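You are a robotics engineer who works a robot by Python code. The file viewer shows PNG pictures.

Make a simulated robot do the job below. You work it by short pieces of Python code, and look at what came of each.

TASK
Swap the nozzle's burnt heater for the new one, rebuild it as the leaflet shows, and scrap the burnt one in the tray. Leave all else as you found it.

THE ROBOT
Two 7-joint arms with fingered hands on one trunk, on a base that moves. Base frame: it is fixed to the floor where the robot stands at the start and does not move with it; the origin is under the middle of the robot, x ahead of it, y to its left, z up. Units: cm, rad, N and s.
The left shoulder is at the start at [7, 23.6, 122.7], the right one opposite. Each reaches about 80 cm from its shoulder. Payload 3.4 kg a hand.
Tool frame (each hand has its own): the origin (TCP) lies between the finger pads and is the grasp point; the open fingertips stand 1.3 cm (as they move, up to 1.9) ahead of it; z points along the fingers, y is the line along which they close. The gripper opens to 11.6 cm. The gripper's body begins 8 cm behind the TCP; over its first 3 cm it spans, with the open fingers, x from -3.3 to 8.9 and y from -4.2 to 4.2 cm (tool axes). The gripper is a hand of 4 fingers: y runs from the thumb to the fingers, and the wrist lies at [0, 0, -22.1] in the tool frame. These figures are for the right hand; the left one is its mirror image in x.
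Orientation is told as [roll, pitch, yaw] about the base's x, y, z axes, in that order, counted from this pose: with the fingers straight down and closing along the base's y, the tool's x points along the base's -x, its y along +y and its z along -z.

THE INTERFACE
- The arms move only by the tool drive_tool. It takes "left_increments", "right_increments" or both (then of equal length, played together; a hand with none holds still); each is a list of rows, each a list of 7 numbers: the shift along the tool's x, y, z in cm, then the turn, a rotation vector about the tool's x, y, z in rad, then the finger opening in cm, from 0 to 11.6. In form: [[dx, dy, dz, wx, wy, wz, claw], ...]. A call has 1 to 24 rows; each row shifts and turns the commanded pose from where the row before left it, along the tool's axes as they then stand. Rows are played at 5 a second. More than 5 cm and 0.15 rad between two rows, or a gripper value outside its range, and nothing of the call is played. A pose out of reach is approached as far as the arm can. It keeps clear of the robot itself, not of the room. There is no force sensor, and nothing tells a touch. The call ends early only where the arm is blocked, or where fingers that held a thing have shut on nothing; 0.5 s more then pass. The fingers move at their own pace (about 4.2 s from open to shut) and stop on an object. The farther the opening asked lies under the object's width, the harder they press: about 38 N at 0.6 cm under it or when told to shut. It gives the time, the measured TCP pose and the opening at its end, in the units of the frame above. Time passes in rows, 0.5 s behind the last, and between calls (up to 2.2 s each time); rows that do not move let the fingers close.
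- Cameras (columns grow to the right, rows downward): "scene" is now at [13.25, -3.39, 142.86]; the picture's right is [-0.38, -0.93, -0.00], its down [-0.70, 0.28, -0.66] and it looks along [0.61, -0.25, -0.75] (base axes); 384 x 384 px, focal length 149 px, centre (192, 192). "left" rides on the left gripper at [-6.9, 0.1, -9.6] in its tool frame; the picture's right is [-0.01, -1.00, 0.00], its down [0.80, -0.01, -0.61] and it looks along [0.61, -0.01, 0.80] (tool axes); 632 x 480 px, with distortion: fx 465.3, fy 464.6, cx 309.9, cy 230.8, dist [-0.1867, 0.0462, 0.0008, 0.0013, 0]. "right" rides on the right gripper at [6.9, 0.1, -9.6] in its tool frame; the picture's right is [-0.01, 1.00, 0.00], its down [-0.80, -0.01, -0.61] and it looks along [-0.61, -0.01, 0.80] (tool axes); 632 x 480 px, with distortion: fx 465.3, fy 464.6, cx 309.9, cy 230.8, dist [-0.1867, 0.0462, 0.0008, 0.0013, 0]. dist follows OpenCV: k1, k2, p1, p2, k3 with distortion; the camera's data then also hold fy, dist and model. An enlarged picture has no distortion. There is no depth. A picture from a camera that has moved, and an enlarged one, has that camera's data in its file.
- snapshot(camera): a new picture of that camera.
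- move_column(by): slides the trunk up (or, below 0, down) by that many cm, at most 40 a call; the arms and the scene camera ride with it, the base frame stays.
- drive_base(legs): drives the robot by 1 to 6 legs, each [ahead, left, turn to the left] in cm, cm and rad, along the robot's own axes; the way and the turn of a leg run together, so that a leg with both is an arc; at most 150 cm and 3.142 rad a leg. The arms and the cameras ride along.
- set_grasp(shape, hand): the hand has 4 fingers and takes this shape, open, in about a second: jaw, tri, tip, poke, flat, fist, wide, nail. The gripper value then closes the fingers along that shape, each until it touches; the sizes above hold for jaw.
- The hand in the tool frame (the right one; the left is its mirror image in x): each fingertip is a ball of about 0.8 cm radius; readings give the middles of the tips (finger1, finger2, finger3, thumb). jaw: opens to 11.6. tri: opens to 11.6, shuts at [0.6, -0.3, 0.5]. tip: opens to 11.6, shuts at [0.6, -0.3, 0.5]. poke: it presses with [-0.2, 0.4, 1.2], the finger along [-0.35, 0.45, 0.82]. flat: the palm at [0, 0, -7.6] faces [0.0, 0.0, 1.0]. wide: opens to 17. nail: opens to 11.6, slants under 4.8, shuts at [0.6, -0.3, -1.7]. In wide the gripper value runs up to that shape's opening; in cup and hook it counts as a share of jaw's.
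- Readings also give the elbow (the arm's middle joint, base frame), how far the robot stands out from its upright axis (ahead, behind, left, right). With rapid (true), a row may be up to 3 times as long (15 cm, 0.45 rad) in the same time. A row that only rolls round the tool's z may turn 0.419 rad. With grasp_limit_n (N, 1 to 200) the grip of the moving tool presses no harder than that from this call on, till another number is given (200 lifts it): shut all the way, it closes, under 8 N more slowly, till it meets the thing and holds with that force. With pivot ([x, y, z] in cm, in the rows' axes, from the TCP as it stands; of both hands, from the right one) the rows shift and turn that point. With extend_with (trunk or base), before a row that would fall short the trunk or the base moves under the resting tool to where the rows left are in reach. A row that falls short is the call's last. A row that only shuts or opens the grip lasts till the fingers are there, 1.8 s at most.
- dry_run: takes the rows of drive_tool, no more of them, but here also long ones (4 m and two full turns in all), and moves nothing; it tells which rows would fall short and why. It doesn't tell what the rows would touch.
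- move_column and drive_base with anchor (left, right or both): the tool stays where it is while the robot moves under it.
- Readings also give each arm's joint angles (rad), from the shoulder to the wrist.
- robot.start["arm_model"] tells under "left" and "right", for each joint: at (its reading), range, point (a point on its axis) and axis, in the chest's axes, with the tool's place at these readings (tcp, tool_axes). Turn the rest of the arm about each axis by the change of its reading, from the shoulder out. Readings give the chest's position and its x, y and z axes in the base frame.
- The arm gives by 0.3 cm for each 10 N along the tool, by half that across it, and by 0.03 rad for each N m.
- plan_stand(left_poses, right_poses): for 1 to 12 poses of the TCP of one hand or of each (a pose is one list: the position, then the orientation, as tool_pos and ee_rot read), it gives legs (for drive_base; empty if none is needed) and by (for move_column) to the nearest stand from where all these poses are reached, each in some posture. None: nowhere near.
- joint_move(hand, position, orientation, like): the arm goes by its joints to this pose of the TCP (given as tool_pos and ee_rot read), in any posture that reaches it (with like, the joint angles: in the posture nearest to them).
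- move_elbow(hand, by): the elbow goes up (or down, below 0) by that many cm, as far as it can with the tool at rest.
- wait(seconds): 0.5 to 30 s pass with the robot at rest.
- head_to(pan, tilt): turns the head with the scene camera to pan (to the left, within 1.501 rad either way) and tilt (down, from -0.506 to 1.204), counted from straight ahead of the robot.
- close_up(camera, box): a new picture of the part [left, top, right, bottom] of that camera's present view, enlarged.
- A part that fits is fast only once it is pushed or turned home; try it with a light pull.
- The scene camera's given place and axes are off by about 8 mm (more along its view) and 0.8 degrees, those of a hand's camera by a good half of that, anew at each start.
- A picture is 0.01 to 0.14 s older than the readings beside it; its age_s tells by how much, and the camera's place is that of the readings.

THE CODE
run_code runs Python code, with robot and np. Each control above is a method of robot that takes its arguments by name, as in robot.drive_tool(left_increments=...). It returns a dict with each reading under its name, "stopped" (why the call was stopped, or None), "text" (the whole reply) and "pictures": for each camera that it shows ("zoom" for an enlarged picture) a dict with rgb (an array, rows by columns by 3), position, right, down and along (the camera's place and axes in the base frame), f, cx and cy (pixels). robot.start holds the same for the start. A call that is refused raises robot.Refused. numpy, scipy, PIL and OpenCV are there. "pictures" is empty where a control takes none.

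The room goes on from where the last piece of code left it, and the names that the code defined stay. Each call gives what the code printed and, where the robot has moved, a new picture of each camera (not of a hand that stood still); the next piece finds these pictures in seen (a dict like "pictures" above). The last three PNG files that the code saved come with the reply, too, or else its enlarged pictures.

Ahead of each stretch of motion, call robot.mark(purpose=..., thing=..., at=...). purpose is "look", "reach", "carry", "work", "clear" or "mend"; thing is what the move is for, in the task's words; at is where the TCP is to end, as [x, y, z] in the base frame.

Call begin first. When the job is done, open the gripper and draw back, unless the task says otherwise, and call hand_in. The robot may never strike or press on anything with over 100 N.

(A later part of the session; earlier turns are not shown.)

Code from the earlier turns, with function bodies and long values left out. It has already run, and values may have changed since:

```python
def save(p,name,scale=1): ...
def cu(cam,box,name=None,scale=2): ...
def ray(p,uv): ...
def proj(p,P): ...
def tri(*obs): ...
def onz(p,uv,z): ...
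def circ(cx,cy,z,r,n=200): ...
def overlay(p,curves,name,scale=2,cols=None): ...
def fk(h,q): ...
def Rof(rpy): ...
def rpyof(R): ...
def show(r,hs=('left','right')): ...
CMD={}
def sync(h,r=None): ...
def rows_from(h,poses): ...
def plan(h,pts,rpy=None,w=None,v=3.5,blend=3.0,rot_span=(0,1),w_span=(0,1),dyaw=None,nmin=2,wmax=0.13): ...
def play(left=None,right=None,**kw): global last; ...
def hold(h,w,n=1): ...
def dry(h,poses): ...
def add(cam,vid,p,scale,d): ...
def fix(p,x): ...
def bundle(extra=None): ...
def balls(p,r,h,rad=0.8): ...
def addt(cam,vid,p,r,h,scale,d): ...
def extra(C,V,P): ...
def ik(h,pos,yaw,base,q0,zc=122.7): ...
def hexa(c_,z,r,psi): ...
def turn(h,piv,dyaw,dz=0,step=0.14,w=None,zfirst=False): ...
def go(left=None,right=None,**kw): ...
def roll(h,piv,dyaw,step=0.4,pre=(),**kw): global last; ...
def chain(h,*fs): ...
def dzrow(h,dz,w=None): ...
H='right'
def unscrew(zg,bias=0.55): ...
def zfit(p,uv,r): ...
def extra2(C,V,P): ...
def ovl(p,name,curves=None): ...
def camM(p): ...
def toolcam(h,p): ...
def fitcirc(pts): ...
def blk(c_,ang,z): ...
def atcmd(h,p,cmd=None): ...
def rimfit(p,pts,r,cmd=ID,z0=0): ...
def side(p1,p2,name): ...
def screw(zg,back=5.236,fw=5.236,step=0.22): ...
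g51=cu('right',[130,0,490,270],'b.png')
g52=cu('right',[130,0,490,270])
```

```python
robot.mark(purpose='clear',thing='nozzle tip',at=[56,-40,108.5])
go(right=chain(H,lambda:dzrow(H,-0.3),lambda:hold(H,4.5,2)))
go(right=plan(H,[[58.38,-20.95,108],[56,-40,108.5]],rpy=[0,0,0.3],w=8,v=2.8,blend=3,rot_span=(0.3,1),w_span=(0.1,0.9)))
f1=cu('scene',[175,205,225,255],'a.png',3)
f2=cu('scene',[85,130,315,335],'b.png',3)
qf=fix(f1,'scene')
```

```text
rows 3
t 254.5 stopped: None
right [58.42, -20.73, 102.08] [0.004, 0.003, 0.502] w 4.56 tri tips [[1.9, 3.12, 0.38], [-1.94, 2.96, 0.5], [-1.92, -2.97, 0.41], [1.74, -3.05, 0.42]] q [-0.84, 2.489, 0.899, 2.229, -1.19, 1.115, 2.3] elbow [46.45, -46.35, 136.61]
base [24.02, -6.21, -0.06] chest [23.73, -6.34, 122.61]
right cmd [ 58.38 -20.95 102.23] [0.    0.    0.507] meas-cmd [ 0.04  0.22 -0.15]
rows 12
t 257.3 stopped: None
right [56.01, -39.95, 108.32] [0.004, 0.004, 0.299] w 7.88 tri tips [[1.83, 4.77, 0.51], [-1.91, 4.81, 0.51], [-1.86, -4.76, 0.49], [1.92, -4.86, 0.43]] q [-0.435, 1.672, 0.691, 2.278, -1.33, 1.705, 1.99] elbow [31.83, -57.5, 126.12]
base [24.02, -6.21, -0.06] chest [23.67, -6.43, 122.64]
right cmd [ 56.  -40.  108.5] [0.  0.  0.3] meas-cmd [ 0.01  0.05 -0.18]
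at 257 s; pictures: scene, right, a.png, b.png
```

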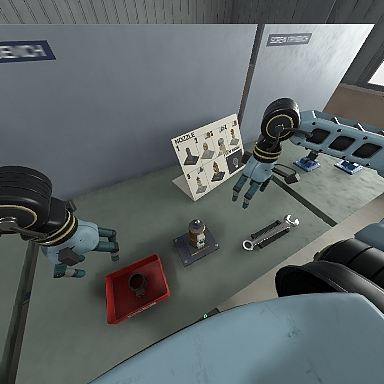

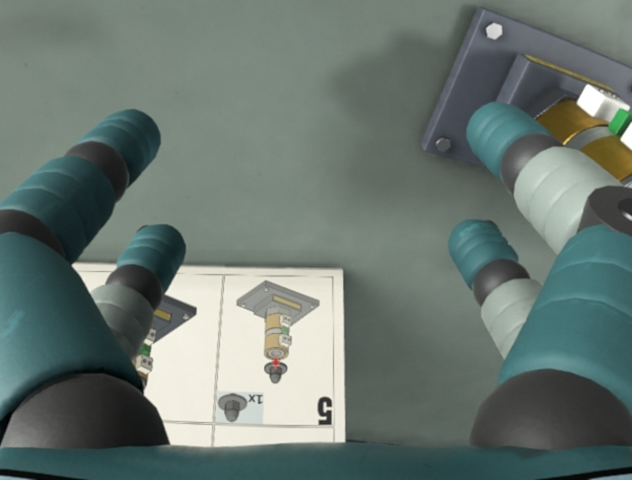

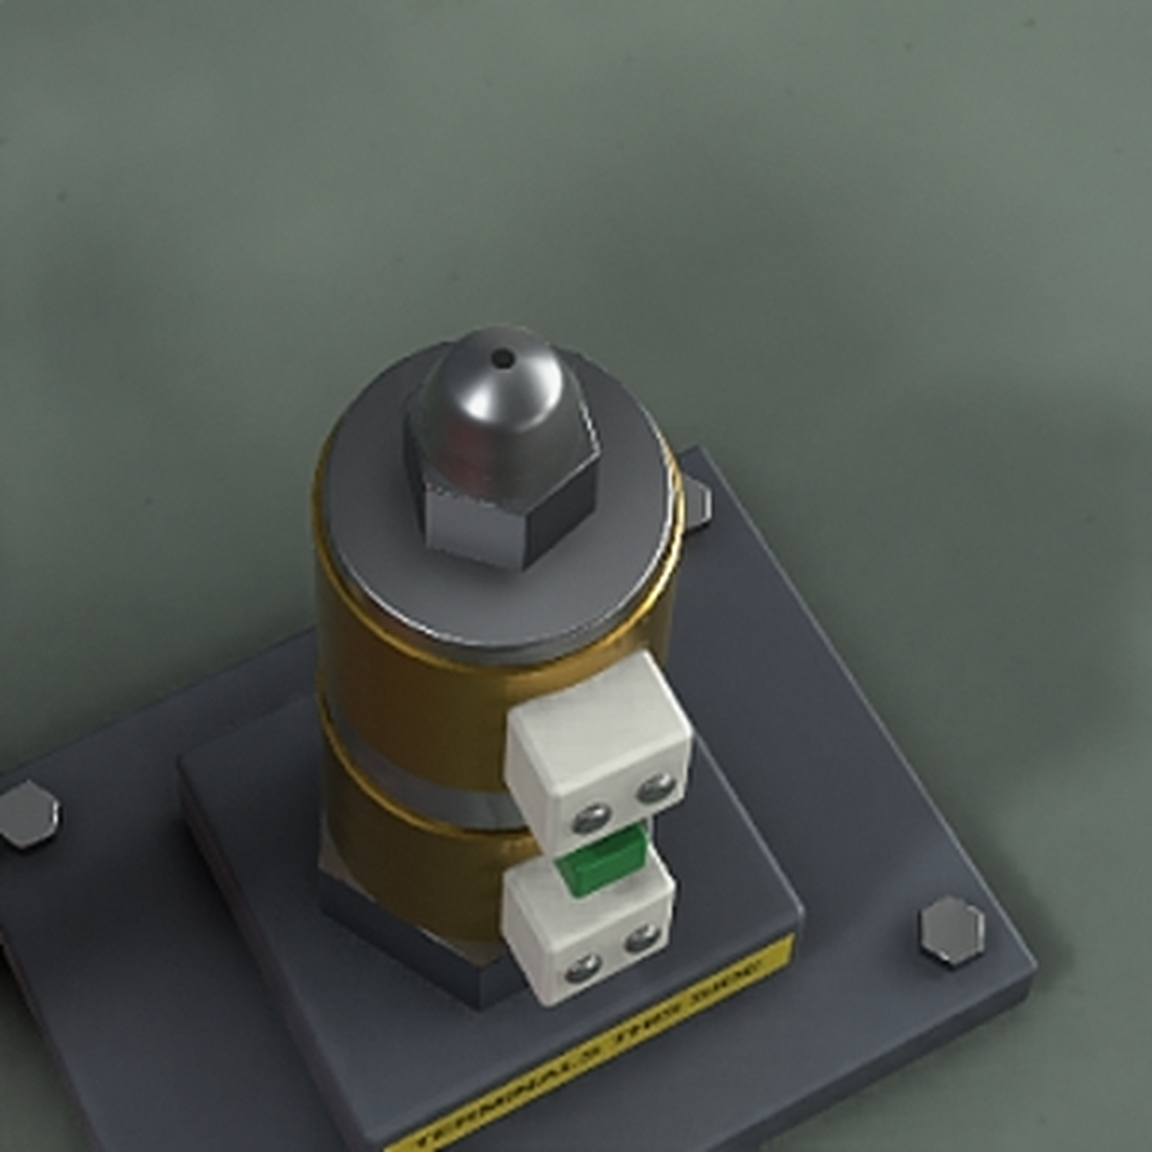

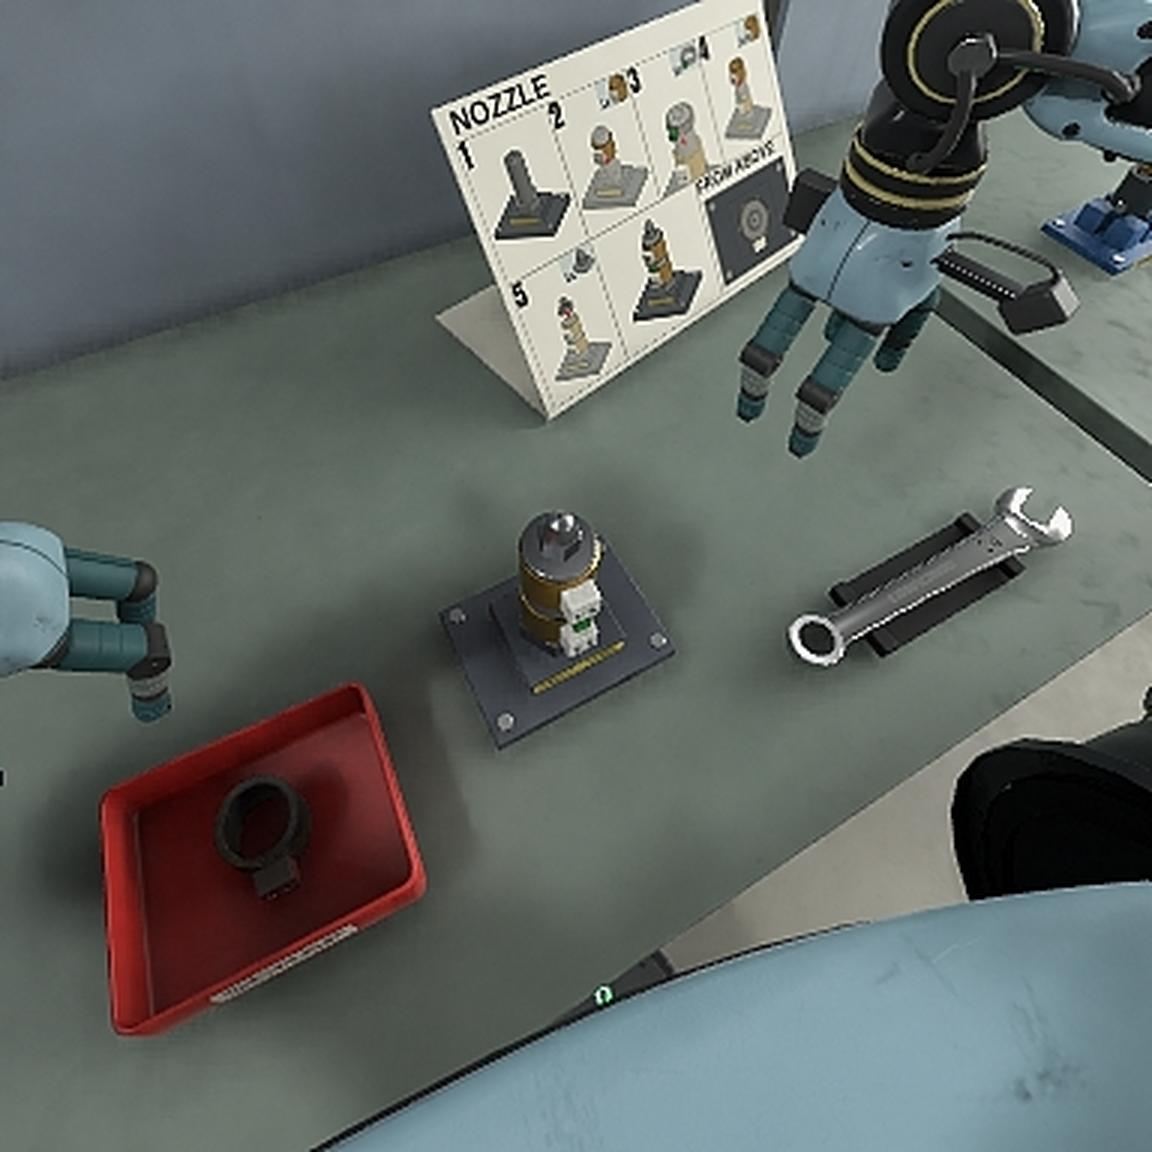

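Request:
hand_in()

```text
Handed in.
```

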